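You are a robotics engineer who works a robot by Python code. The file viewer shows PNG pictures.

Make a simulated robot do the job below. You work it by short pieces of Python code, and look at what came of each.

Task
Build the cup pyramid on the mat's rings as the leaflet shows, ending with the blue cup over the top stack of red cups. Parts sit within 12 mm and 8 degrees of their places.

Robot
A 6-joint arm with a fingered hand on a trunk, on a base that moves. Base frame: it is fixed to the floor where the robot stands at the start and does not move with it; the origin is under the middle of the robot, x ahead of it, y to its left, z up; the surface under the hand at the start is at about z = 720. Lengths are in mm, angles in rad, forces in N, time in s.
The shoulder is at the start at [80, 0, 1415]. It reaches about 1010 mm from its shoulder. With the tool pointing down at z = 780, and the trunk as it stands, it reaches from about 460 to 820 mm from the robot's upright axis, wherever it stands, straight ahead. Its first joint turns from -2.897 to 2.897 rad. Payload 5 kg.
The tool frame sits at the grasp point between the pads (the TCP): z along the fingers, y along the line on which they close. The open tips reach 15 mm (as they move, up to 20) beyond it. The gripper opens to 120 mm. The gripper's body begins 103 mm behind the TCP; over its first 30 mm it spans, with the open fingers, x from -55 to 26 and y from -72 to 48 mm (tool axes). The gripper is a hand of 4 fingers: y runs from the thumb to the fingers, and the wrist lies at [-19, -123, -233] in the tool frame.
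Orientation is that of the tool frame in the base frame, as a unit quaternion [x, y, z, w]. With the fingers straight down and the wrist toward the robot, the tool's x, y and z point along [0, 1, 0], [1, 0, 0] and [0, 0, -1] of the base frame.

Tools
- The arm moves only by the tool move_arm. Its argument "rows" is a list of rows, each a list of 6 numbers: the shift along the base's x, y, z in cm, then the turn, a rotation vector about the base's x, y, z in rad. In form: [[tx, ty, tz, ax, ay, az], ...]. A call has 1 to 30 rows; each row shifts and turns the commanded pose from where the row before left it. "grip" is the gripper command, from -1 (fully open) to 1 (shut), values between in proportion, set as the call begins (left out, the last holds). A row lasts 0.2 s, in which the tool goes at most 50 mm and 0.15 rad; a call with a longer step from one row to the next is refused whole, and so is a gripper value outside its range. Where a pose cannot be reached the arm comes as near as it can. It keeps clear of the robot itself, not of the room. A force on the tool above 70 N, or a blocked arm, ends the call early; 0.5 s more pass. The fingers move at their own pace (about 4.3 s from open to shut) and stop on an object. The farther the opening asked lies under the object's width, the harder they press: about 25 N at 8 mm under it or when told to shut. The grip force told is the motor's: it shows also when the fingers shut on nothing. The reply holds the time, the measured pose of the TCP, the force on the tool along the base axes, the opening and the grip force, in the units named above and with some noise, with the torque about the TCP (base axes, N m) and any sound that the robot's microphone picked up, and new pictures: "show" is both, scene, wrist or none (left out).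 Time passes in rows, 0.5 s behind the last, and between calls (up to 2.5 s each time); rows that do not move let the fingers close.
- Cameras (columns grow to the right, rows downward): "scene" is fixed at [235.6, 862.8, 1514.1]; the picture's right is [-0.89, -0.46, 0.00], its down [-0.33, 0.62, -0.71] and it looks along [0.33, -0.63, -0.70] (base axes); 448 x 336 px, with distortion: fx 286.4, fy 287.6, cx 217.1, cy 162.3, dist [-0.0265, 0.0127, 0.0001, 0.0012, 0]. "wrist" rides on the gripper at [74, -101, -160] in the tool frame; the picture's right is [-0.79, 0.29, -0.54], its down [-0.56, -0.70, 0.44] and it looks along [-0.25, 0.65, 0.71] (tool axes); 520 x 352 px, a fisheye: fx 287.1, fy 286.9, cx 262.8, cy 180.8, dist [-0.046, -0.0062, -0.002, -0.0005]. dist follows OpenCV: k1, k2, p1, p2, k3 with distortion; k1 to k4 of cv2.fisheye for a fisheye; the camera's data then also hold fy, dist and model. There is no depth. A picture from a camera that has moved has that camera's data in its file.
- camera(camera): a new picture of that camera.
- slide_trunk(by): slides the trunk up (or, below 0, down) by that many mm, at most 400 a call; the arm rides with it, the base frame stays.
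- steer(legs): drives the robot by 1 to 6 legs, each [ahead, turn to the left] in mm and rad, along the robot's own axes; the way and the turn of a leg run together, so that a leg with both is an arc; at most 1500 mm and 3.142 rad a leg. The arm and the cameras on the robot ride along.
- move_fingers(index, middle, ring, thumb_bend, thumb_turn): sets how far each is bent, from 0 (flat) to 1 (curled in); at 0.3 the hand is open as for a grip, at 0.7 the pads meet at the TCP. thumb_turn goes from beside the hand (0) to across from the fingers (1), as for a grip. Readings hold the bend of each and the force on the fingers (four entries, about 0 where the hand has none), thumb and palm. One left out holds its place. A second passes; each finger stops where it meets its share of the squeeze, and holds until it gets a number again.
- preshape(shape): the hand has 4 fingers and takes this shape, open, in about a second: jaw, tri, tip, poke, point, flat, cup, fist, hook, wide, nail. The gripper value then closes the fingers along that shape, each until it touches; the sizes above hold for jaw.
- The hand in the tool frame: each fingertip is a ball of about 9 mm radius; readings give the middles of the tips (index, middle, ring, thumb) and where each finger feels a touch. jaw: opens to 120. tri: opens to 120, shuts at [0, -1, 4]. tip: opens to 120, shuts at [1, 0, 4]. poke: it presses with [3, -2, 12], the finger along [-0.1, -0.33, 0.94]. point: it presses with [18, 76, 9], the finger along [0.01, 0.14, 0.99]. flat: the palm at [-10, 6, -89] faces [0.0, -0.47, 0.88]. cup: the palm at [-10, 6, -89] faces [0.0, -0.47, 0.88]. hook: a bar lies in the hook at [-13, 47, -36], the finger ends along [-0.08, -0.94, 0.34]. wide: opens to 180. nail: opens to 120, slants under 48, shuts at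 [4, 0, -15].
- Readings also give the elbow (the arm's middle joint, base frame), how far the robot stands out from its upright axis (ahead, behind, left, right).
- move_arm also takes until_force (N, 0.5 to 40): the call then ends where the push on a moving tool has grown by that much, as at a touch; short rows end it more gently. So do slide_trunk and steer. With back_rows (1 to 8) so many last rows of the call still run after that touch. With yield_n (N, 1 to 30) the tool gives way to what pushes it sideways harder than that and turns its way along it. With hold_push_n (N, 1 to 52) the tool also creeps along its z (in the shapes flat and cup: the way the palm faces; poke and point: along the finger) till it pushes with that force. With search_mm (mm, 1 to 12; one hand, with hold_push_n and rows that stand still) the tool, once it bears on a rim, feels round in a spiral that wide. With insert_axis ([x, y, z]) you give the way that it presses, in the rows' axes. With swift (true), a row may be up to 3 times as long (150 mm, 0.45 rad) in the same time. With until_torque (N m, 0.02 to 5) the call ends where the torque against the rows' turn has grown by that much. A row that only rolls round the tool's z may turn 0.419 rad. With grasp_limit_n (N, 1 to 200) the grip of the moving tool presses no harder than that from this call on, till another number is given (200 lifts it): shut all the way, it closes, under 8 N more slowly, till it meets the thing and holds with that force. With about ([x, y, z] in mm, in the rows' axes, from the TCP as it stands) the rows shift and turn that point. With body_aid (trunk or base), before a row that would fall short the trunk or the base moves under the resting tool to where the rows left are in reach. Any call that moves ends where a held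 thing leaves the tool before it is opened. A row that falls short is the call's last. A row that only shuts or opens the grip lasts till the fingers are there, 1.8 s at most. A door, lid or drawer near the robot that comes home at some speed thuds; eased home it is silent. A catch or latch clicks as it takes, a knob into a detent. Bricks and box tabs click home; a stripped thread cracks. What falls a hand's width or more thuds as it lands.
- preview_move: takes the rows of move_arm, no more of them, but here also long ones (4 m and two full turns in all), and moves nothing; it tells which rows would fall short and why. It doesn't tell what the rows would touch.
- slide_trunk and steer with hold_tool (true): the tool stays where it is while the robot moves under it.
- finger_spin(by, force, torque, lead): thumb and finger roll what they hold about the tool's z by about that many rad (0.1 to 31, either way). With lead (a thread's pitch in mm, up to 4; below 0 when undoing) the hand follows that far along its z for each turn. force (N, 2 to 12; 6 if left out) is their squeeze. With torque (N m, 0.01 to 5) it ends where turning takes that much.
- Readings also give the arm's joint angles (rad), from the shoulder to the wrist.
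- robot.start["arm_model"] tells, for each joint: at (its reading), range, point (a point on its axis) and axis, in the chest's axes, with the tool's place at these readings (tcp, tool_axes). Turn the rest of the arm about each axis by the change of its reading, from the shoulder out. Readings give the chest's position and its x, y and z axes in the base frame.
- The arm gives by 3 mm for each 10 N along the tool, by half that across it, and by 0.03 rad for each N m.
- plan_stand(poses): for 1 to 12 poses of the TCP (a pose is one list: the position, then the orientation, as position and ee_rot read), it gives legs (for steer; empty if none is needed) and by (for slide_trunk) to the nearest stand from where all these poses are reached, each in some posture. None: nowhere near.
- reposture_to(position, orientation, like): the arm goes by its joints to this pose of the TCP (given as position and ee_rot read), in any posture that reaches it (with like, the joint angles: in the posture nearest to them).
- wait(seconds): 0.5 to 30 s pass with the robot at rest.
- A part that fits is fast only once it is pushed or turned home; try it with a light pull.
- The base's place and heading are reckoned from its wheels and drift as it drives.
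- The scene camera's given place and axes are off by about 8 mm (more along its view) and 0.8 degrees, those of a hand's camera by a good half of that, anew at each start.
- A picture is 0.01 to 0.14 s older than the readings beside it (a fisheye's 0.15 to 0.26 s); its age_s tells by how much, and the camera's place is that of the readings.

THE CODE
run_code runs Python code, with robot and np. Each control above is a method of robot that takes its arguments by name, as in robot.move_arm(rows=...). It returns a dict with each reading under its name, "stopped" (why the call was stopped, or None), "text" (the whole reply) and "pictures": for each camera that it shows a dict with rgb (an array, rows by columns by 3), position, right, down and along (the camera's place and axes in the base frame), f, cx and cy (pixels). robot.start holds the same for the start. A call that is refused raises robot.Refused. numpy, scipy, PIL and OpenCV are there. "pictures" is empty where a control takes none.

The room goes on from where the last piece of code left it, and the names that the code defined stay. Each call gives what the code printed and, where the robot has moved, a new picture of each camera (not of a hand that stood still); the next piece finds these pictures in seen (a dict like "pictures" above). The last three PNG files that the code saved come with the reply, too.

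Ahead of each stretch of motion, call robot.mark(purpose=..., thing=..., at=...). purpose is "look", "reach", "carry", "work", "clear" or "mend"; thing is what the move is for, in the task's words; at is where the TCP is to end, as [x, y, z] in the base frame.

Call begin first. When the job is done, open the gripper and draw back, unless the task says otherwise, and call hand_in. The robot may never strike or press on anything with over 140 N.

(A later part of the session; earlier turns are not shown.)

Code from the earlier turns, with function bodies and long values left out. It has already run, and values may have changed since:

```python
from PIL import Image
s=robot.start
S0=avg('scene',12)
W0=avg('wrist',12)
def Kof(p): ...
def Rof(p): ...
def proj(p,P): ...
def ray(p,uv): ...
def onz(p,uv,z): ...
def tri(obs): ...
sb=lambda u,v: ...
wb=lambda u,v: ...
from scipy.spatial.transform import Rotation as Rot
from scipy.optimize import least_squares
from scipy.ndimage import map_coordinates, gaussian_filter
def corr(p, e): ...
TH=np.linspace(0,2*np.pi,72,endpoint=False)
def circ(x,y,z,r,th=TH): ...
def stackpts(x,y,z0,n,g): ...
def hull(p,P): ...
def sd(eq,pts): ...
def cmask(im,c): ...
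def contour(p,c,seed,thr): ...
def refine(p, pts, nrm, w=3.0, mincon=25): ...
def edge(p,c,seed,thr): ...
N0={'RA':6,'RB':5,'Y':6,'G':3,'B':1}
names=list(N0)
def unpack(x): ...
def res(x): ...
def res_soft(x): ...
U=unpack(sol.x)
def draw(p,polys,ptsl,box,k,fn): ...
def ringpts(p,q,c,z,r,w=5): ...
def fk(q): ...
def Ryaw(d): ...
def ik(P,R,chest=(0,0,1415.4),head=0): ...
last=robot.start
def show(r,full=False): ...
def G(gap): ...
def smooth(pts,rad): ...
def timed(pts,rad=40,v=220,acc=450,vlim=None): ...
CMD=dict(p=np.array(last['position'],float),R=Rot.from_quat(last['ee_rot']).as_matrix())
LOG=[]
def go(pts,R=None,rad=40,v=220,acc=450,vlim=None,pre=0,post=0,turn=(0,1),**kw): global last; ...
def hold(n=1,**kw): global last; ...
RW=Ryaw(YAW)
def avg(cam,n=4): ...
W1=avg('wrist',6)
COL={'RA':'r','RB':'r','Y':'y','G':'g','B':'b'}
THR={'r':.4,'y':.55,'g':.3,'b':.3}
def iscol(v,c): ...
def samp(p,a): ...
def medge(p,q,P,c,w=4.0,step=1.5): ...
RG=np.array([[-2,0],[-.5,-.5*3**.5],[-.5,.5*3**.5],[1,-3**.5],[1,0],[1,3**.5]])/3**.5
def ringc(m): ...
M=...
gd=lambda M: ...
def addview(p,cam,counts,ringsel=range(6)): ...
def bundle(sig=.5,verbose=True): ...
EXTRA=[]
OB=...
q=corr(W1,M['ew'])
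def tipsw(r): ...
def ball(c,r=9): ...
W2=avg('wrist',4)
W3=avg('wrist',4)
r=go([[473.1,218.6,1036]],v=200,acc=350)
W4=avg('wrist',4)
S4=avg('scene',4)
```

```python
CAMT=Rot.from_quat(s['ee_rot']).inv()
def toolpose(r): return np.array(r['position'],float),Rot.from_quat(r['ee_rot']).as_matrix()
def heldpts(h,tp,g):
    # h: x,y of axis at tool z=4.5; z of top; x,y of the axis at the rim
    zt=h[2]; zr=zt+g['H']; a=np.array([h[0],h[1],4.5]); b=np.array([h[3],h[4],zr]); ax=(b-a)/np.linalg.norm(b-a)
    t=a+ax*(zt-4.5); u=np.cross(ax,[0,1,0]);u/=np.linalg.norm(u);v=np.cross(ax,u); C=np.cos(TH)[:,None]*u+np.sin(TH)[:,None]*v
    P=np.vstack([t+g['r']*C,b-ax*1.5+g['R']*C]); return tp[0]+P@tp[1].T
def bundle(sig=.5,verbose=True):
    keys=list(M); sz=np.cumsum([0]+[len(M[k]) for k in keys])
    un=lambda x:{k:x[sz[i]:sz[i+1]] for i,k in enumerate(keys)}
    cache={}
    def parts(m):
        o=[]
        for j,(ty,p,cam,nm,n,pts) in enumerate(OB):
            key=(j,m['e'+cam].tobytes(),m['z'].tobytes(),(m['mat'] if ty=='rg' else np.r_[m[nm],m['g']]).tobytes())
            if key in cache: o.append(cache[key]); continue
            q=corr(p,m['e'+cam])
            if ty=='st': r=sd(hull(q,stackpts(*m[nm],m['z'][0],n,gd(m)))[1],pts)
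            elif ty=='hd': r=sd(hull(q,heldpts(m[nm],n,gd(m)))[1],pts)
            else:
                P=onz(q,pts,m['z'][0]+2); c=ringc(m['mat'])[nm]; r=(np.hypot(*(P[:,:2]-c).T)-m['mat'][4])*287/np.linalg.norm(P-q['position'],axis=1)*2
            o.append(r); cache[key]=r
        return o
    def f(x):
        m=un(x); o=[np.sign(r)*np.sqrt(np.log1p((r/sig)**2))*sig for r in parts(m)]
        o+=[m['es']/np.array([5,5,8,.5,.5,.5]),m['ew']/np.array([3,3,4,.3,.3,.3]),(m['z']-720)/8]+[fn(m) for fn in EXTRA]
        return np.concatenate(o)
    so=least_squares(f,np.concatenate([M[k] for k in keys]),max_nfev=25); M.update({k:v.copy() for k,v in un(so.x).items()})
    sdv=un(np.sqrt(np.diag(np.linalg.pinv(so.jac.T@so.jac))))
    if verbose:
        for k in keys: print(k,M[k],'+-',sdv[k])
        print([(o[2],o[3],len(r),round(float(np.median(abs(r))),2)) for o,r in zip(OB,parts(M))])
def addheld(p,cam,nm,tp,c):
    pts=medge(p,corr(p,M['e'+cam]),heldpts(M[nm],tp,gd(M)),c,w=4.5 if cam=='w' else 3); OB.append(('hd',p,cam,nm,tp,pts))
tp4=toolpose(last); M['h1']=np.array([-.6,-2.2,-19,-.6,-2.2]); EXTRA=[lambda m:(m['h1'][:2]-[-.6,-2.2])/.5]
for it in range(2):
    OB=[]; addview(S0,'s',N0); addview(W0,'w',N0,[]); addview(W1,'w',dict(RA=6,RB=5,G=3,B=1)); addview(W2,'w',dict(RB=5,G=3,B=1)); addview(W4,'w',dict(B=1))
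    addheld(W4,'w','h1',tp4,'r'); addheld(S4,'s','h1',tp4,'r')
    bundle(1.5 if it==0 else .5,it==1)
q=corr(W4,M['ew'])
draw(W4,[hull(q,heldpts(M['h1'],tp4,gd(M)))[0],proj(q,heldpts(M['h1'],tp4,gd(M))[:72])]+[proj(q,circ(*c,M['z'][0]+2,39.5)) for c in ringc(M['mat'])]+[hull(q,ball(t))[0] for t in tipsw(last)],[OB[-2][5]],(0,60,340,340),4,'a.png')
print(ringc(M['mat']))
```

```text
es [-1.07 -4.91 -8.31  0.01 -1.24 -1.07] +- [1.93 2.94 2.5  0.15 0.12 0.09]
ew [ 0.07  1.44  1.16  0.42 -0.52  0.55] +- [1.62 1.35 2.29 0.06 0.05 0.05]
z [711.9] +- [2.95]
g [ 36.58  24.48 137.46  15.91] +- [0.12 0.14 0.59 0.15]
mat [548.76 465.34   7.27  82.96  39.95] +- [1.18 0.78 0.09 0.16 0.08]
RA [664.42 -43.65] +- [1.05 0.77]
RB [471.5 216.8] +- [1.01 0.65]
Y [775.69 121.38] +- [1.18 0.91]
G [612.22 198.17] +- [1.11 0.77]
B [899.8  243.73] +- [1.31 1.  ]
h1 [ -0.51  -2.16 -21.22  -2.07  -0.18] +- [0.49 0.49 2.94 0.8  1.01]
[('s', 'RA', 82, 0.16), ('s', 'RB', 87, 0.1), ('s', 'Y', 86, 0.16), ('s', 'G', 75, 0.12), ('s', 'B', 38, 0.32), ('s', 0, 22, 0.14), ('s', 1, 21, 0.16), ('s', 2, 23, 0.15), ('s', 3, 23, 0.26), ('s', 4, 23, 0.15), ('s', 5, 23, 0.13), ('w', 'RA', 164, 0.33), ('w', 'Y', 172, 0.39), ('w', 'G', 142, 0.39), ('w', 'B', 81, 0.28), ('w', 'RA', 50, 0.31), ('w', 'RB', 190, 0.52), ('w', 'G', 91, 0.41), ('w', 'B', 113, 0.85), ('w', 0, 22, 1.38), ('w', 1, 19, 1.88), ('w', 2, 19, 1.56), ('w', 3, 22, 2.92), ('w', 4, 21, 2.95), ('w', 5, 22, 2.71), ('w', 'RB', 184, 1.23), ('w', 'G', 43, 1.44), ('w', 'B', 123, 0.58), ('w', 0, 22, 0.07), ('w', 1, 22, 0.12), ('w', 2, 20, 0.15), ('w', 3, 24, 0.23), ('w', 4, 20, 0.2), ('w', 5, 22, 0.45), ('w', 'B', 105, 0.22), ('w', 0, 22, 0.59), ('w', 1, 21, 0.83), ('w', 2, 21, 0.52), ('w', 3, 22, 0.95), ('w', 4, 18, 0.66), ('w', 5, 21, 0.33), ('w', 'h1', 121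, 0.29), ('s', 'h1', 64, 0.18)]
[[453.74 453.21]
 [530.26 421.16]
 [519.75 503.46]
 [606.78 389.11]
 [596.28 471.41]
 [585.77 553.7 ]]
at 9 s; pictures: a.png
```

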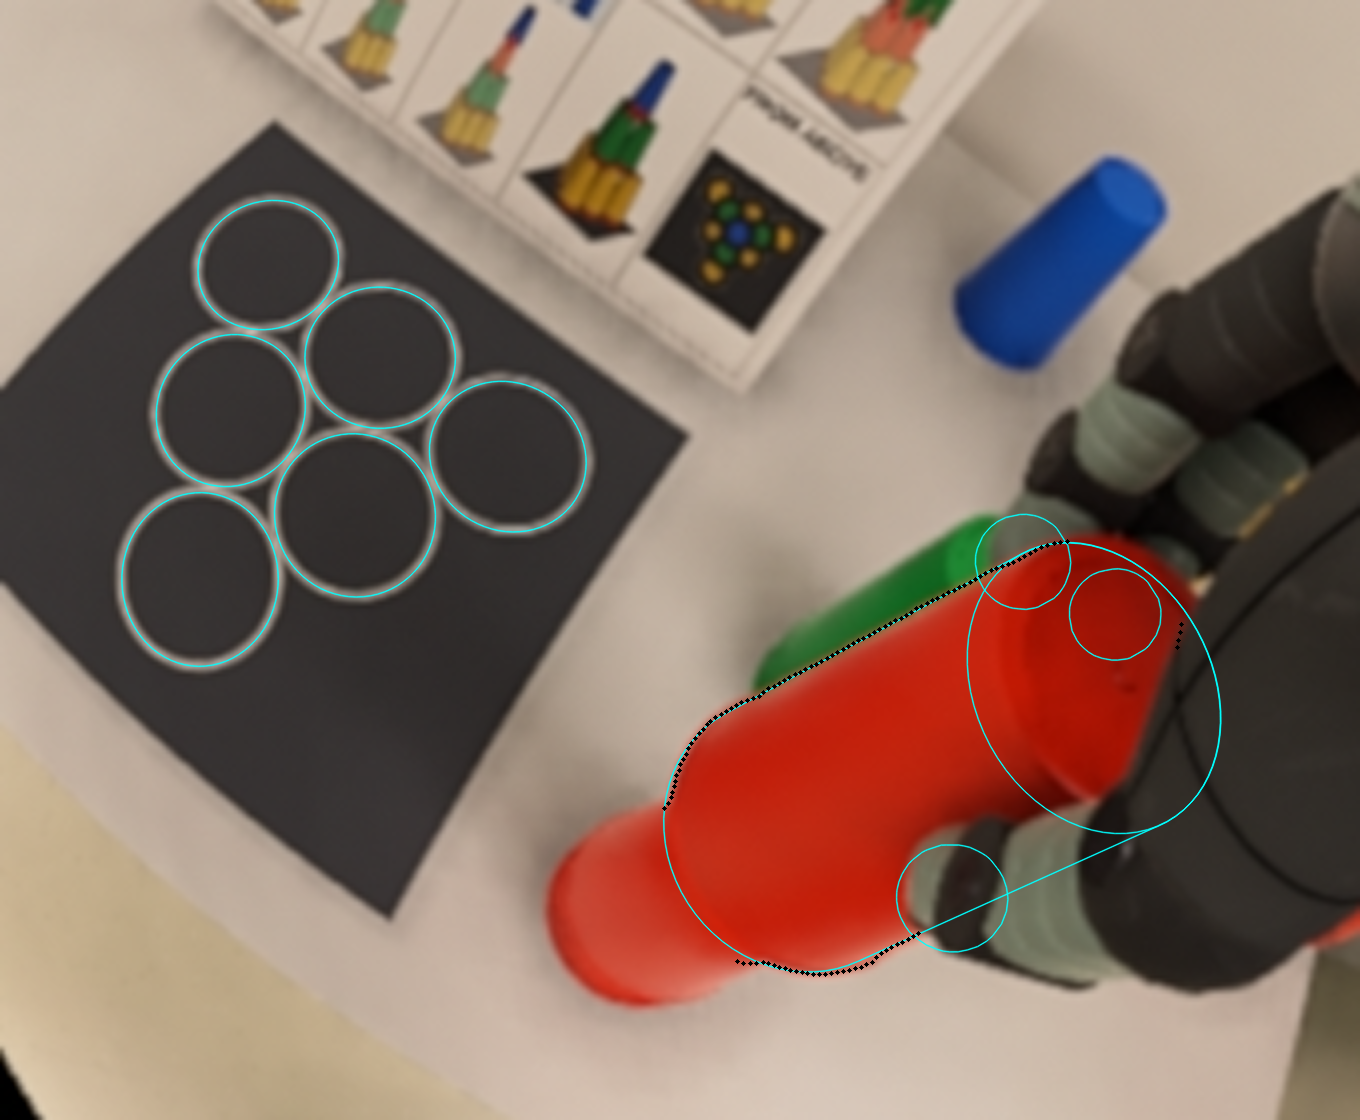

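```python
def cam(p,m=None,own=True):
    m=M if m is None else m
    if p['model']!='fisheye': return corr(p,m['es'])
    e=m['ew']+(m[p['id']] if own and p.get('id') in m else 0)
    return corr(p,e)
VS=np.array([1.2,1.2,1.2,.2,.2,.2])
def heldparts(h,tp,g):
    zt=h[2]; zr=zt+g['H']; a=np.array([h[0],h[1],4.5]); b=np.array([h[3],h[4],zr]); ax=(b-a)/np.linalg.norm(b-a)
    t=a+ax*(zt-4.5); u=np.cross(ax,[0,1,0]);u/=np.linalg.norm(u);v=np.cross(ax,u); C=np.cos(TH)[:,None]*u+np.sin(TH)[:,None]*v
    return [tp[0]+P@tp[1].T for P in (np.vstack([t+g['r']*C,b+(g['R']-g['l'])*C]),np.vstack([b-ax*2.5+g['R']*C,b-ax*.5+g['R']*C]))]
def stackparts(x,y,z0,n,g):
    zb=z0+(n-1)*g['p']
    return [np.vstack([circ(x,y,zb+g['H'],g['r']),circ(x,y,zb,g['R']-g['l'])]),np.vstack([circ(x,y,z0+.5,g['R']),circ(x,y,zb+2.5,g['R'])])]
def sdu(q,parts,pts): return np.min([sd(hull(q,P)[1],pts) for P in parts],0)
M['g']=np.r_[M['g'][:4],1.0]; gd=lambda M:dict(zip('RrHpl',M['g'])); M['bias']=np.zeros(2)
def addview(p,cam_,counts,ringsel=range(6)):
    q=cam(p)
    for nm,n in counts.items():
        pts=medge(p,q,stackpts(*M[nm],M['z'][0],n,gd(M)),COL[nm],w=4 if cam_=='w' else 3)
        if len(pts)>15: OB.append(('st',p,cam_,nm,n,pts))
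    for i in ringsel:
        pts=ringpts(p,q,ringc(M['mat'])[i],M['z'][0]+2,39.8,8)
        if len(pts)>3: OB.append(('rg',p,cam_,i,0,pts))
def bundle(sig=.5,verbose=True):
    keys=list(M); sz=np.cumsum([0]+[len(M[k]) for k in keys])
    un=lambda x:{k:x[sz[i]:sz[i+1]] for i,k in enumerate(keys)}
    cache={}
    def parts(m):
        o=[]
        for j,(ty,p,c_,nm,n,pts) in enumerate(OB):
            key=(j,m['e'+c_].tobytes(),m.get(p.get('id'),m['z']).tobytes(),m['z'].tobytes(),(m['mat'] if ty in('rg','tip') else np.r_[m[nm],m['g']]).tobytes())
            if key not in cache:
                if ty=='st': r=sdu(cam(p,m),stackparts(*m[nm],m['z'][0],n,gd(m)),pts)
                elif ty=='hd': r=sdu(cam(p,m,False),heldparts(m[nm],n,gd(m)),pts)
                elif ty=='tip': r=(proj(cam(p,m,False),n)-pts).ravel()
                else:
                    q=cam(p,m); P=onz(q,pts,m['z'][0]+2); c=ringc(m['mat'])[nm]; r=(np.hypot(*(P[:,:2]-c).T)-m['mat'][4])*287/np.linalg.norm(P-q['position'],axis=1)*2
                cache[key]=r
            o.append(cache[key]-(m['bias'][int(c_=='w')] if ty in('st','hd') else 0))
        return o
    def f(x):
        m=un(x); o=[r if ob[0]=='tip' else np.sign(r)*np.sqrt(np.log1p((r/sig)**2))*sig for r,ob in zip(parts(m),OB)]
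        o+=[m['es']/np.array([5,5,8,.5,.5,.5]),m['ew']/np.array([3,3,4,.3,.3,.3]),(m['z']-720)/8,m['bias']/.3]+[fn(m) for fn in EXTRA]+[m[k]/VS for k in keys if k[0]=='v']
        return np.concatenate(o)
    so=least_squares(f,np.concatenate([M[k] for k in keys]),max_nfev=25); M.update({k:v.copy() for k,v in un(so.x).items()})
    sdv=un(np.sqrt(np.diag(np.linalg.pinv(so.jac.T@so.jac))))
    if verbose:
        for k in keys: print(k,M[k],'+-',sdv[k])
        print([(o[2],o[3],len(r),round(float(np.median(abs(r))),2)) for o,r in zip(OB,parts(M))])
for i,p in [(0,W0),(1,W1),(2,W2),(4,W4)]: p['id']='v%d'%i; M[p['id']]=np.zeros(6)
# outline of the held cup by colour, away from thumb and the stack behind
e4=edge(W4,'r',(225,245),.45); k=(e4[:,0]>169)&(((e4[:,1]<255)&(e4[:,0]<270))|((e4[:,1]<205)&(e4[:,0]<295))|((e4[:,1]>293)&(e4[:,0]>194)&(e4[:,0]<228))); e4=e4[k]
r1=LOG[0]
for it in range(3):
    OB=[]; addview(S0,'s',N0); addview(W0,'w',N0,[]); addview(W1,'w',dict(RA=6,RB=5,G=3,B=1)); addview(W2,'w',dict(RB=5,G=3,B=1)); addview(W4,'w',dict(B=1))
    OB.append(('tip',W1,'w','tips',tipsw(r1)[:2],np.array([[1062,482],[1150,543]])/4-.375+[0,60]))
    OB.append(('hd',W4,'w','h1',tp4,e4)); addheld(S4,'s','h1',tp4,'r')
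    bundle([3,1,.5][it],it==2)
q=cam(W4,own=False)
draw(W4,[hull(q,P)[0] for P in heldparts(M['h1'],tp4,gd(M))]+[proj(q,heldpts(M['h1'],tp4,gd(M))[:72])]+[proj(cam(W4),circ(*c,M['z'][0]+2,39.5)) for c in ringc(M['mat'])]+[hull(q,ball(t))[0] for t in tipsw(last)],[OB[-2][5]],(0,60,340,340),4,'a.png')
print(ringc(M['mat']))
```

```text
es [ 1.03 -3.6  -6.32 -0.15 -1.24 -0.68] +- [2.59 2.52 3.86 0.14 0.16 0.16]
ew [-0.41  2.46 -3.4   0.12 -0.22  0.41] +- [0.69 0.68 1.62 0.13 0.12 0.15]
z [721.06] +- [1.99]
g [ 38.14  25.51 133.42  15.51   1.53] +- [0.28 0.22 0.74 0.15 0.19]
mat [542.24 466.77   7.56  81.85  39.42] +- [1.41 1.53 0.18 0.36 0.17]
RA [660.6 -39.7] +- [1.45 1.31]
RB [469.11 218.37] +- [1.04 0.93]
Y [771.29 125.08] +- [1.68 1.29]
G [608.28 200.66] +- [1.23 1.  ]
B [894.01 248.44] +- [2.17 1.57]
h1 [ -0.94  -2.24 -23.59   0.22  -2.3 ] +- [0.41 0.47 1.   0.7  0.97]
bias [-0.24 -0.42] +- [0.08 0.12]
v0 [-0.43  0.14  1.08 -0.02 -0.01 -0.  ] +- [1.06 0.92 0.84 0.11 0.12 0.12]
v1 [ 2.27 -0.77 -2.03 -0.08 -0.21  0.03] +- [0.71 0.7  0.67 0.1  0.11 0.1 ]
v2 [-0.26 -0.77  0.05 -0.12 -0.01  0.1 ] +- [0.76 0.68 0.67 0.1  0.11 0.1 ]
v4 [-0.25  0.42  0.98  0.06  0.    0.11] +- [0.92 0.96 0.75 0.11 0.12 0.11]
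[('s', 'RA', 82, 0.14), ('s', 'RB', 88, 0.09), ('s', 'Y', 86, 0.13), ('s', 'G', 76, 0.13), ('s', 'B', 38, 0.07), ('s', 0, 23, 0.12), ('s', 1, 21, 0.24), ('s', 2, 23, 0.13), ('s', 3, 20, 0.19), ('s', 4, 23, 0.16), ('s', 5, 23, 0.15), ('w', 'RA', 168, 0.17), ('w', 'Y', 174, 0.16), ('w', 'G', 145, 0.24), ('w', 'B', 82, 0.08), ('w', 'RA', 50, 0.2), ('w', 'RB', 192, 0.17), ('w', 'G', 92, 0.19), ('w', 'B', 114, 0.11), ('w', 0, 24, 0.12), ('w', 1, 22, 0.09), ('w', 2, 21, 0.1), ('w', 3, 23, 0.12), ('w', 4, 22, 0.15), ('w', 5, 23, 0.1), ('w', 'RB', 183, 0.22), ('w', 'G', 65, 0.22), ('w', 'B', 124, 0.1), ('w', 0, 24, 0.06), ('w', 1, 24, 0.06), ('w', 2, 22, 0.1), ('w', 3, 23, 0.12), ('w', 4, 23, 0.12), ('w', 5, 24, 0.12), ('w', 'B', 107, 0.07), ('w', 0, 24, 0.12), ('w', 1, 22, 0.1), ('w', 2, 21, 0.09), ('w', 3, 22, 0.1), ('w', 4, 21, 0.1), ('w', 5, 21, 0.12), ('w', 'tips', 4, 0.47), ('w', 'h1', 109, 0.28), ('s', 'h1', 63, 0.21)]
[[448.54 454.33]
 [524.2  423.09]
 [513.43 504.23]
 [599.85 391.84]
 [589.08 472.98]
 [578.31 554.13]]
at 9 s; pictures: a.png
```

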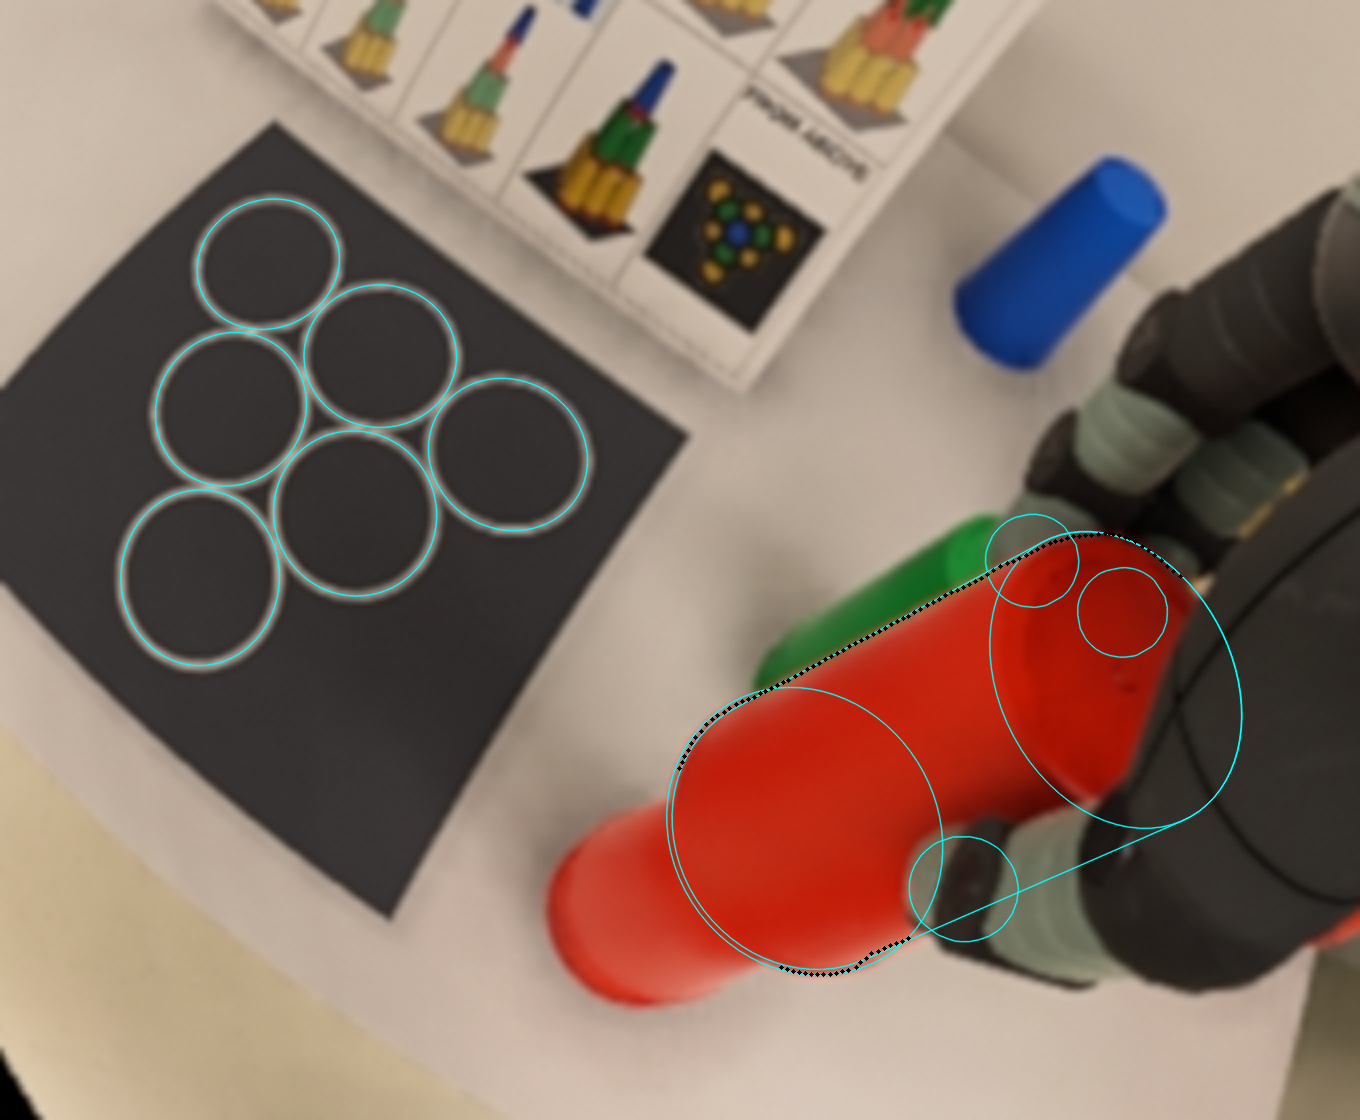

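```python
RC=ringc(M['mat']); HOFF=np.array([-2.3,-.3])
robot.mark(purpose='carry',thing='red cup',at=[580.6,554.3,833])
t=RC[5]-HOFF
r=go([[*t,1000],[*t,858]],rad=110); show(r,True); print(CMD)
W5=avg('wrist',4); S5=avg('scene',4); tp5=toolpose(last)
def fitheld(p,tp,c,h0=None,w=4.5):
    h=np.array([-.9,-2.2,-23.6,0,-2.3]) if h0 is None else np.array(h0); q=cam(p,own=False); h00=h.copy()
    for sig in (2,.7,.5):
        pts=medge(p,q,heldpts(h,tp,gd(M)),c,w=w+(2 if sig==2 else 0))
        def f(x):
            r=sdu(q,heldparts(x,tp,gd(M)),pts)-M['bias'][1]; return np.r_[np.sign(r)*np.sqrt(np.log1p((r/sig)**2))*sig,(x-h00)/[.7,1.5,3,4,4]]
        h=least_squares(f,h).x
    return h,pts
h5,e5=fitheld(W5,tp5,'r'); print(h5,len(e5))
q=cam(W5)
draw(W5,[hull(q,P)[0] for P in heldparts(h5,tp5,gd(M))]+[proj(q,circ(*c,M['z'][0]+2,39.5)) for c in RC],[e5],(0,60,400,352),3,'a.png')
```

```text
time: 12.1
position: [580.3, 555.3, 858.1]
ee_rot: [0.659, 0.752, 0.0, 0.0]
contact_force: [0.6, -0.4, -0.7]
moment: [-0.01, 0.02, -0.01]
finger_gap: 46.5
gripper_force: 8.3
shape: tri
bend: [0.56, 0.55, 1.0, 0.52, 1.0]
finger forces: [3.9, 3.5, 0.0, 0.0, 7.5, 0.1]
fingertips: [[10.7, 28.8, 4.4], [-11.1, 30.8, 4.1], [-34.3, -5.3, -77.6], [0.2, -37.4, 3.8]]
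touch: [[8.3, 23.5, 6.2], [-9.9, 24.2, 5.5], -, [0.1, -30.5, 3.8]]
joint angles: [-0.937, 0.756, 0.0, 0.773, -0.508, -1.105, 0.939]
elbow: [261.0, 250.4, 1146.3]
joints allow a turn about the tool's z of: [0.349, -1.396]
trunk travel left (down, up): [-694.0, 146.0]
robot x, y, heading: [2.0, 3.4, 0.004]
stands out: [659.0, 296.0, 630.0, 338.0]
chest position: [-0.1, -0.0, 1415.4]
chest axes: [[1.0, 0.0, -0.0001], [0.0, 1.0, -0.0001], [0.0001, 0.0001, 1.0]]
{'p': array([580.61, 554.43, 858.  ]), 'R': array([[-0.13,  0.99,  0.  ],
       [ 0.99,  0.13,  0.  ],
       [ 0.  ,  0.  , -1.  ]])}
[ -0.96  -2.52 -24.08   4.49  -6.91] 158
at 12 s; pictures: scene, wrist, a.png
```

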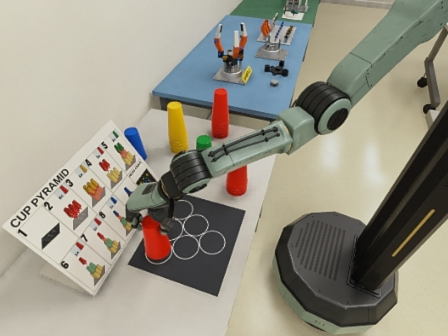

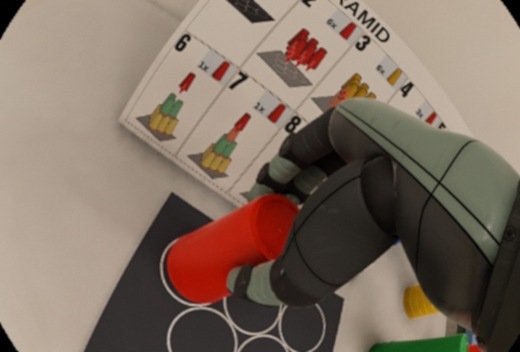

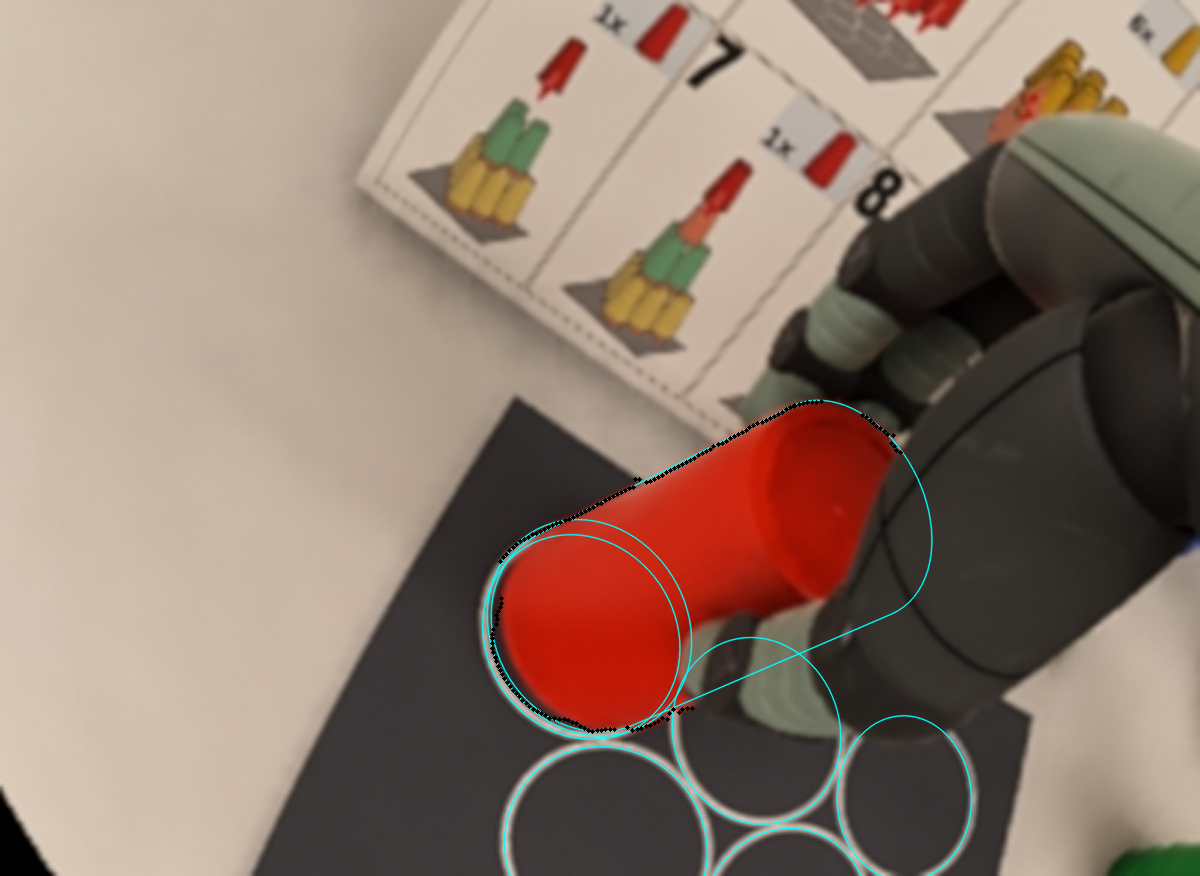

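```python
def chroma(p,c):
    im=p['f32']; R,G_,B=im[...,0],im[...,1],im[...,2]
    return {'r':R-np.maximum(G_,B)-np.maximum(G_-B-15,0)*.6,'y':G_-B-np.maximum(G_-R,0),'g':G_-np.maximum(R,B),'b':B-np.maximum(R,G_*.7)}[c]
def medge(p,q,P,c,w=4.0,step=1.5):
    h,_=hull(q,P); h=np.vstack([h,h[:1]]); d=np.r_[0,np.cumsum(np.linalg.norm(np.diff(h,axis=0),axis=1))]; ss=np.arange(0,d[-1],step)
    a=np.c_[np.interp(ss,d,h[:,0]),np.interp(ss,d,h[:,1])]; t=np.roll(a,-1,0)-np.roll(a,1,0); n=np.c_[t[:,1],-t[:,0]]; n/=np.linalg.norm(n,axis=1,keepdims=True)
    if np.mean(((a-a.mean(0))*n).sum(1))<0: n=-n
    ch=chroma(p,c); ts=np.linspace(-w,w,int(w*8)+1); out=[]
    for i in range(len(a)):
        vi,vo=samp(p,a[i]-w*n[i]),samp(p,a[i]+w*n[i])
        if vi is None or vo is None or not iscol(vi,c) or iscol(vo,c) or vo.max()<14: continue
        qq=a[i]+ts[:,None]*n[i]; v=map_coordinates(ch,[qq[:,1],qq[:,0]],order=1); a0,a1=v[:3].mean(),v[-3:].mean()
        if a0-a1<20: continue
        f=(v-a0)/(a1-a0); j=np.where((f[:-1]<.5)&(f[1:]>=.5))[0]
        if len(j)!=1: continue
        j=j[0]; out.append(a[i]+n[i]*(ts[j]+(ts[1]-ts[0])*(.5-f[j])/(f[j+1]-f[j])))
    return np.array(out).reshape(-1,2)
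def ringoff(p):
    q=cam(p,own=False); PP=[];CC=[]
    for c in RC:
        pts=ringpts(p,q,c,M['z'][0]+2,M['mat'][4],7)
        if len(pts): PP.append(onz(q,pts,M['z'][0]+2)[:,:2]-c)
    if not PP: return np.zeros(2),0
    P=np.vstack(PP); o=least_squares(lambda x:np.r_[np.hypot(*(P-x).T)-M['mat'][4],x*.1],[0,0],loss='cauchy',f_scale=.5)
    return o.x,int((abs(o.fun)<.7).sum()-2)
h5,e5=fitheld(W5,tp5,'r'); print(h5,len(e5)); ro=ringoff(W5); print(ro)
def rimw(h,tp): return tp[0]+tp[1]@np.array([h[3],h[4],h[2]+M['g'][2]])
print(rimw(h5,tp5),RC[5]+ro[0])
draw(W5,[hull(q,P)[0] for P in heldparts(h5,tp5,gd(M))],[e5],(140,170,330,352),6,'a.png')
```

```text
[ -0.5   -3.22 -25.26   1.14  -3.36] 168
(array([ 1.1 , -0.39]), 37)
[576.82 555.99 749.94] [579.41 553.74]
at 12 s; pictures: a.png
```

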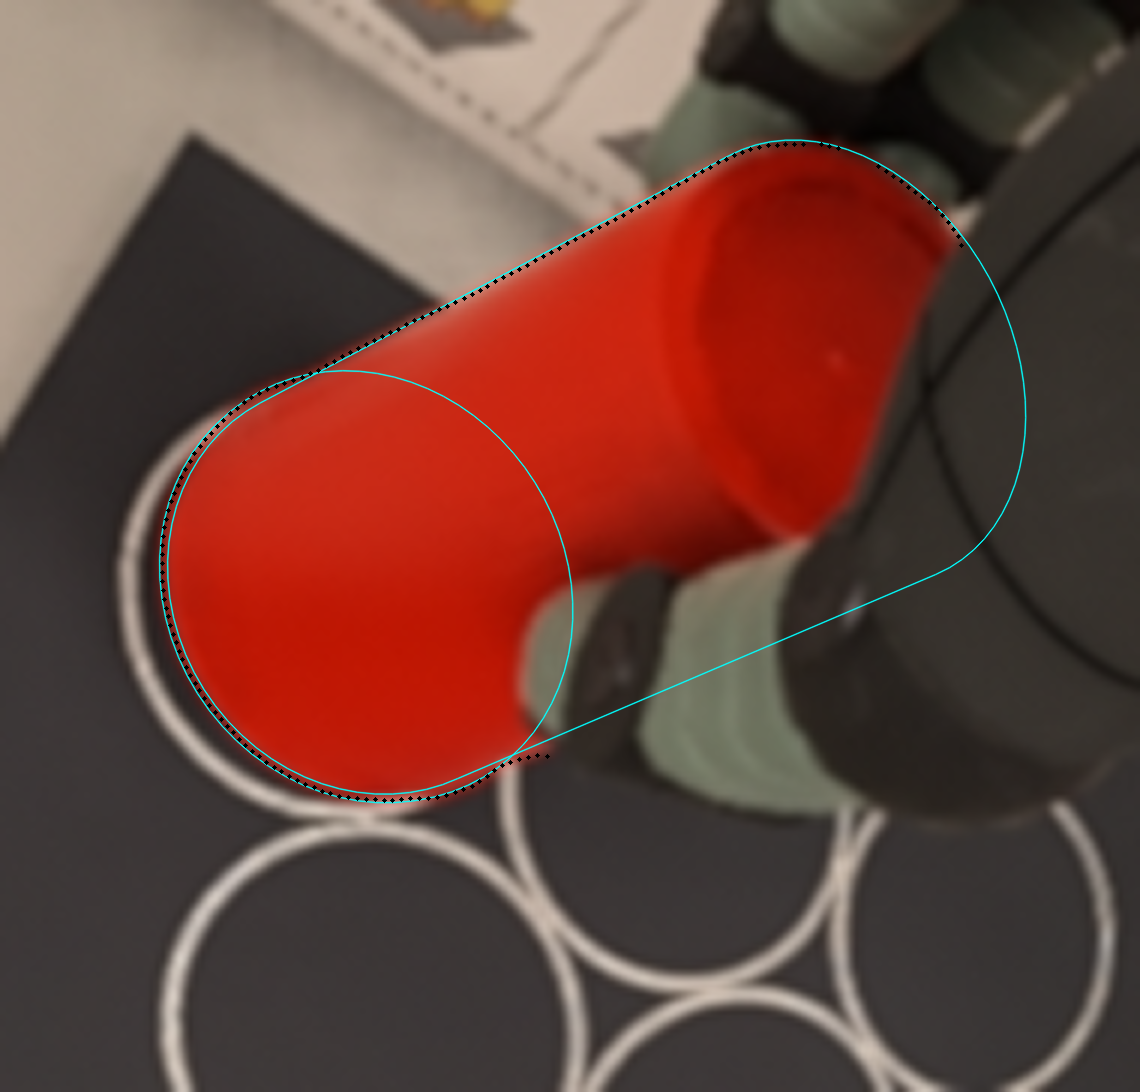

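```python
r=go([CMD['p']+[1.5,-1.3,-20]],v=100); show(r)
def touchdown(d=10,st=1.5,f=1.5):
    global last
    z0=last['position'][2]; n=int(np.ceil(d/st))
    last=robot.move_arm(rows=[[0,0,-st/10,0,0,0]]*n,until_force=f); LOG.append(last)
    CMD['p']=np.array(last['position'],float) if last['stopped'] else CMD['p']-[0,0,n*st]
    return last
r=touchdown(); show(r,True)
W6=avg('wrist',4); tp6=toolpose(last); h6,e6=fitheld(W6,tp6,'r'); ro=ringoff(W6); print(h6,rimw(h6,tp6),RC[5]+ro[0],ro)
draw(W6,[],[],(140,170,330,352),6,'a.png')
```

```text
t 13.2 pos [581.8, 554.7, 838.2] F [0.0, 1.2, -0.6] gap 46.5 gf 8.1 ff [3.9, 3.6, 0.0, 0.1, 7.6, 0.0] stop None {}
time: 14.7
position: [582.1, 554.6, 835.0]
ee_rot: [0.659, 0.752, 0.0, 0.0]
contact_force: [-0.1, -0.1, 0.6]
moment: [0.01, -0.04, -0.02]
finger_gap: 46.5
gripper_force: 7.9
shape: tri
bend: [0.56, 0.55, 1.0, 0.52, 1.0]
finger forces: [3.9, 3.6, 0.0, 0.1, 7.6, 0.0]
fingertips: [[10.7, 28.8, 4.4], [-11.1, 30.8, 4.1], [-34.3, -5.3, -77.6], [0.2, -37.4, 3.8]]
touch: [[7.8, 23.0, 6.5], [-9.9, 24.5, 4.7], -, [0.5, -29.5, 4.5]]
joint angles: [-0.935, 0.78, 0.0, 0.654, -0.532, -1.023, 0.99]
elbow: [264.9, 255.5, 1153.6]
joints allow a turn about the tool's z of: [0.175, -1.222]
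trunk travel left (down, up): [-694.0, 146.0]
robot x, y, heading: [2.0, 3.4, 0.004]
stands out: [661.0, 296.0, 630.0, 338.0]
chest position: [-0.2, 0.2, 1415.3]
chest axes: [[1.0, 0.0, 0.0], [0.0, 1.0, -0.0002], [0.0, 0.0002, 1.0]]
stopped in row 5: the force on the tool changed by as much as was asked; the commanded pose now lies on the row's line, as far along as the tool got
[ -0.5   -3.3  -23.61   0.43  -3.91] [578.17 554.51 725.19] [578.96 553.24] (array([ 0.64, -0.89]), 36)
at 15 s; pictures: scene, wrist, a.png
```

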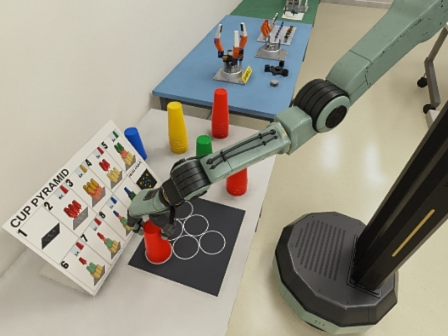

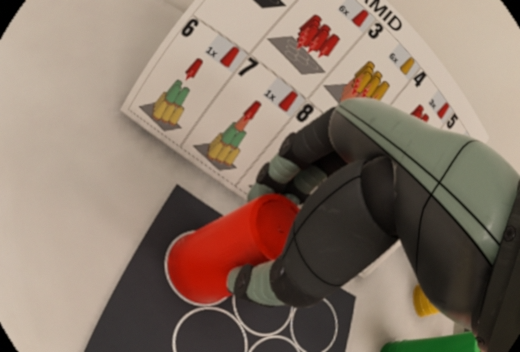

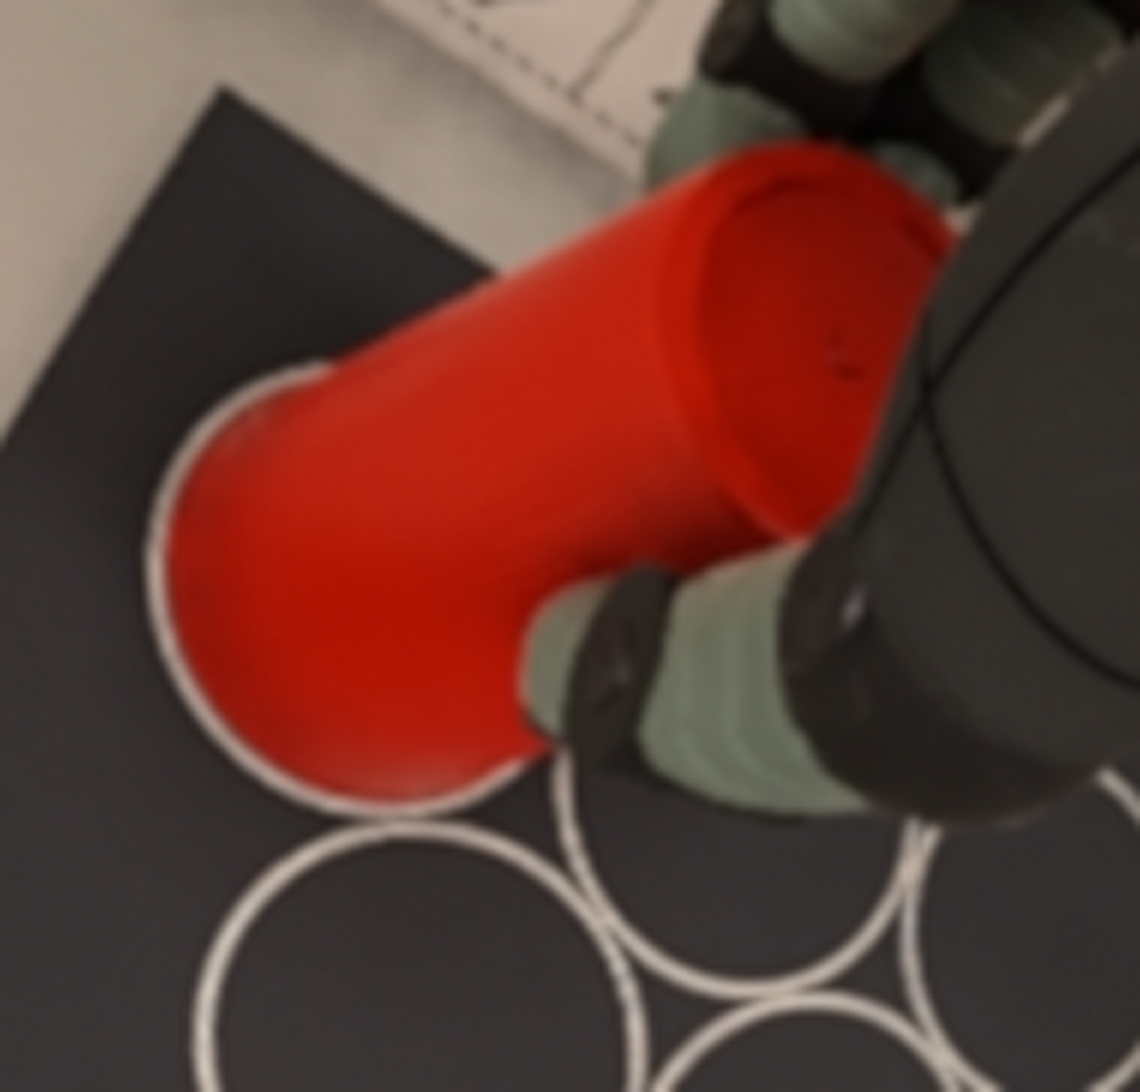

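```python
N=dict(N0); N['RB']=4; HH=133.4; PIT=15.5; ZT=721.; ZM=724.5; DEP=22
EY=RW[:2,1]; EX=RW[:2,0]
def stop_of(nm): return ZT+(N[nm]-1)*PIT+HH
def pickpos(nm): return np.r_[M[nm]+1.0*EY,stop_of(nm)-DEP]
NAME={'r':'red cup','y':'yellow cup','g':'green cup','b':'blue cup'}
def release(c,gap=66):
    robot.mark(purpose='clear',thing=NAME[c],at=[float(v) for v in CMD['p']])
    return hold(1,grip=G(gap))
r=release('r'); show(r)
P=pickpos('RB'); robot.mark(purpose='reach',thing='red cup',at=P.tolist())
p0=CMD['p'].copy()
r=go([[*p0[:2],940],[*P[:2],975],P],rad=[55,50],grip=G(70)); show(r); print(P)
W7=avg('wrist',4); S7=avg('scene',4)
def fitstack(p,xy,z0,n,c,own=False):
    q=cam(p,own=own); x=np.array(xy,float); b=M['bias'][int(p['model']=='fisheye')]
    for sig in (2,.5):
        pts=medge(p,q,stackpts(*x,z0,n,gd(M)),c,w=(5 if sig==2 else 4) if p['model']=='fisheye' else 3)
        if len(pts)<8: return x*np.nan,0,0
        o=least_squares(lambda y:np.r_[sdu(q,stackparts(*y,z0,n,gd(M)),pts)-b,(y-xy)*.05],x,loss='cauchy',f_scale=sig); x=o.x
    return x,len(pts),round(float(np.median(abs(o.fun))),2)
print('RB',fitstack(W7,M['RB'],ZT,4,'r'),fitstack(S7,M['RB'],ZT,4,'r'))
print('c5',fitstack(W7,RC[5],ZM,1,'r'),fitstack(S7,RC[5],ZM,1,'r'),RC[5],ringoff(W7))
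```

```text
t 16.2 pos [582.2, 554.5, 834.8] F [0.5, -0.1, 0.7] gap 66.3 gf 0.0 ff [0.1, 0.0, 0.0, 0.0, 0.1, 0.1] stop None {}
t 19.7 pos [471.3, 218.8, 879.4] F [-0.9, -0.2, 0.0] gap 69.9 gf 0.1 ff [0.0, 0.0, 0.0, 0.1, 0.0, 0.1] stop None {}
[470.1  218.51 878.9 ]
RB (array([469.65, 220.  ]), 182, 0.19) (array([469.31, 218.82]), 83, 0.1)
c5 (array([577.09, 554.97]), 125, 0.4) (array([578.35, 553.95]), 79, 0.16) [578.31 554.13] (array([0.64, 1.53]), 104)
at 20 s; pictures: scene, wrist
```

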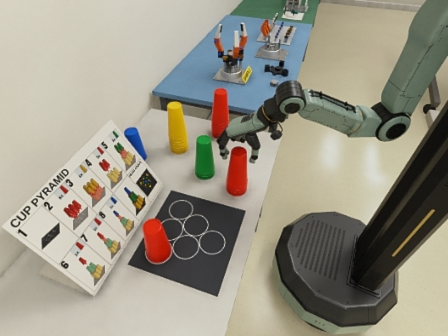

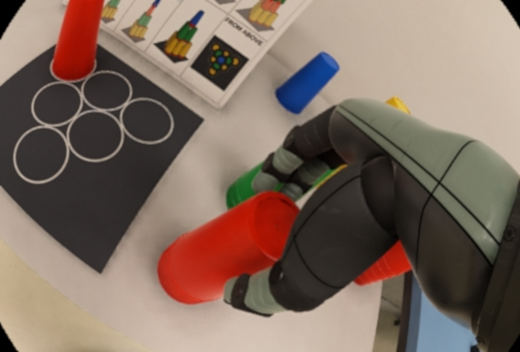

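```python
PL={'p5':dict(xy=np.array([578.4,554.]),z0=ZM,n=1,c='r')}
def obstacles():
    o={k:(M[k],ZT,N[k]) for k in N if N[k]>0}; o.update({k:(v['xy'],v['z0'],v['n']) for k,v in PL.items()}); return o
def gapto(P,rad,ob):
    # distance of a level disc (centres P, radius rad) from a stack
    xy,z0,n=ob; top=z0+(n-1)*PIT+HH; rr=np.clip(25.5+(top-P[:,2])*12.5/HH,25.5,38)
    dh=np.hypot(*(P[:,:2]-xy).T)-rad-rr; dz=P[:,2]-top
    return np.where((dh>0)&(dz>0),np.hypot(dh,dz),np.maximum(dh,dz))
def clear(pts,rad,held,gap=70,skip=()):
    P,_=smooth([CMD['p']]+list(pts),rad); out={}
    for k,ob in obstacles().items():
        m=np.ones(len(P),bool)
        if k in skip: m=np.hypot(*(P[:,:2]-ob[0]).T)>6
        ds=[gapto(P[m]+np.r_[EX*a+EY*b,-15],11,ob).min() for a,b in [(0,-gap/2-11),(11.5,gap/2+9),(-11.5,gap/2+9)]]
        if held: ds.append(gapto(P[m]+np.r_[-2*EY,-(HH-DEP)],38,ob).min())
        out[k]=round(float(min(ds)),1)
    return {k:v for k,v in out.items() if v<30}
def rebase(a=.6): CMD['p']=CMD['p']+a*(np.array(last['position'])-CMD['p'])
def grip(nm):
    r=hold(1,grip=1,grasp_limit_n=8); show(r); f=r['finger forces']; print(' touch',r.get('touch'))
    assert 43<r['finger_gap']<51 and min(f[0],f[1])>1.2 and f[4]>4,'grip odd'
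    HELD.update(c=COL[nm],src=nm,drop=r['position'][2]-(stop_of(nm)-HH)); N[nm]-=1
    ft=np.array(r['fingertips']); HELD['y']=((ft[0,1]+ft[1,1])/2+ft[3,1])/2+.6
HELD={}
def carry(key,xy,zrim,over,hover=22,lift=None,rad=(42,45),via=()):
    # over: z of the highest thing around the place
    t=np.array(xy)-HELD['y']*EY; zt=zrim+HELD['drop']; p0=CMD['p'].copy()
    if lift is None: lift=p0[2]+167
    pts=[[*p0[:2],lift],*via,[*t,over+HELD['drop']+10+rad[-1]],[*t,zt+hover]]
    cl=clear(pts,rad,True,50,skip=(HELD['src'],key)); print(' clear',cl); assert min(cl.values(),default=99)>4.5
    robot.mark(purpose='carry',thing=NAME[HELD['c']],at=[float(t[0]),float(t[1]),float(zt)])
    vl=lambda P,ss:np.minimum(60+ss*4,45+(ss[-1]-ss)*2.2)
    r=go(pts,rad=rad,vlim=vl); show(r); assert not r['stopped']; rebase()
    HELD.update(key=key,xy=np.array(xy),zrim=zrim)
def look():
    global Wl,hl
    Wl=avg('wrist',3); tp=toolpose(last); hl,e=fitheld(Wl,tp,HELD['c'],[-.6,HELD['y'],HELD['drop']-HH,0,HELD['y']]); ro=ringoff(Wl); rw=rimw(hl,tp)
    d=HELD['xy']+(ro[0] if ro[1]>=8 else 0)-rw[:2]; print(' held',hl,len(e),'rim',rw,'ringoff',ro,'need',d)
    draw(Wl,[hull(cam(Wl),P)[0] for P in heldparts(hl,tp,gd(M))],[e],(90,140,350,352),4,'a.png'); return d
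def setdown(d,extra=5,f=1.5):
    global last
    h=CMD['p'][2]-(HELD['zrim']+HELD['drop']); n1=max(int(np.ceil((h-3)/5)),1); n2=int(np.ceil((3+extra)/1.5)); k=min(n1,2)
    rows=[[d[0]/k/10*(i<k),d[1]/k/10*(i<k),-(h-3)/n1/10,0,0,0] for i in range(n1)]+[[0,0,-.15,0,0,0]]*n2
    r=last=robot.move_arm(rows=rows,until_force=f); LOG.append(r); show(r)
    CMD['p']=np.r_[CMD['p'][:2]+d,r['position'][2]]; err=r['position'][2]-HELD['zrim']-HELD['drop']; print(' z err',round(err,1)); return err
rebase(); grip('RB'); carry('p4',RC[4],ZM,ZM+HH); d=look()
```

```text
t 21.4 pos [471.1, 218.7, 879.2] F [-0.2, -0.3, -1.2] gap 48.3 gf 8.1 ff [3.5, 4.0, 0.0, 0.0, 7.3, 0.0] stop None {}
 touch [[9.1, 24.9, 5.2], [-8.9, 25.7, 4.9], None, [0.7, -28.5, 3.6]]
 clear {'p5': 7.8}
t 25.3 pos [590.9, 473.4, 857.7] F [1.0, -0.1, 0.2] gap 47.4 gf 8.3 ff [3.7, 4.3, 0.1, 0.0, 7.9, 0.0] stop None {}
 held [ -0.3   -2.67 -22.5    2.93  -2.34] 161 rim [588.2  475.99 746.78] ringoff (array([ 0.29, -0.12]), 42) need [ 1.17 -3.13]
at 25 s; pictures: scene, wrist, a.png
```

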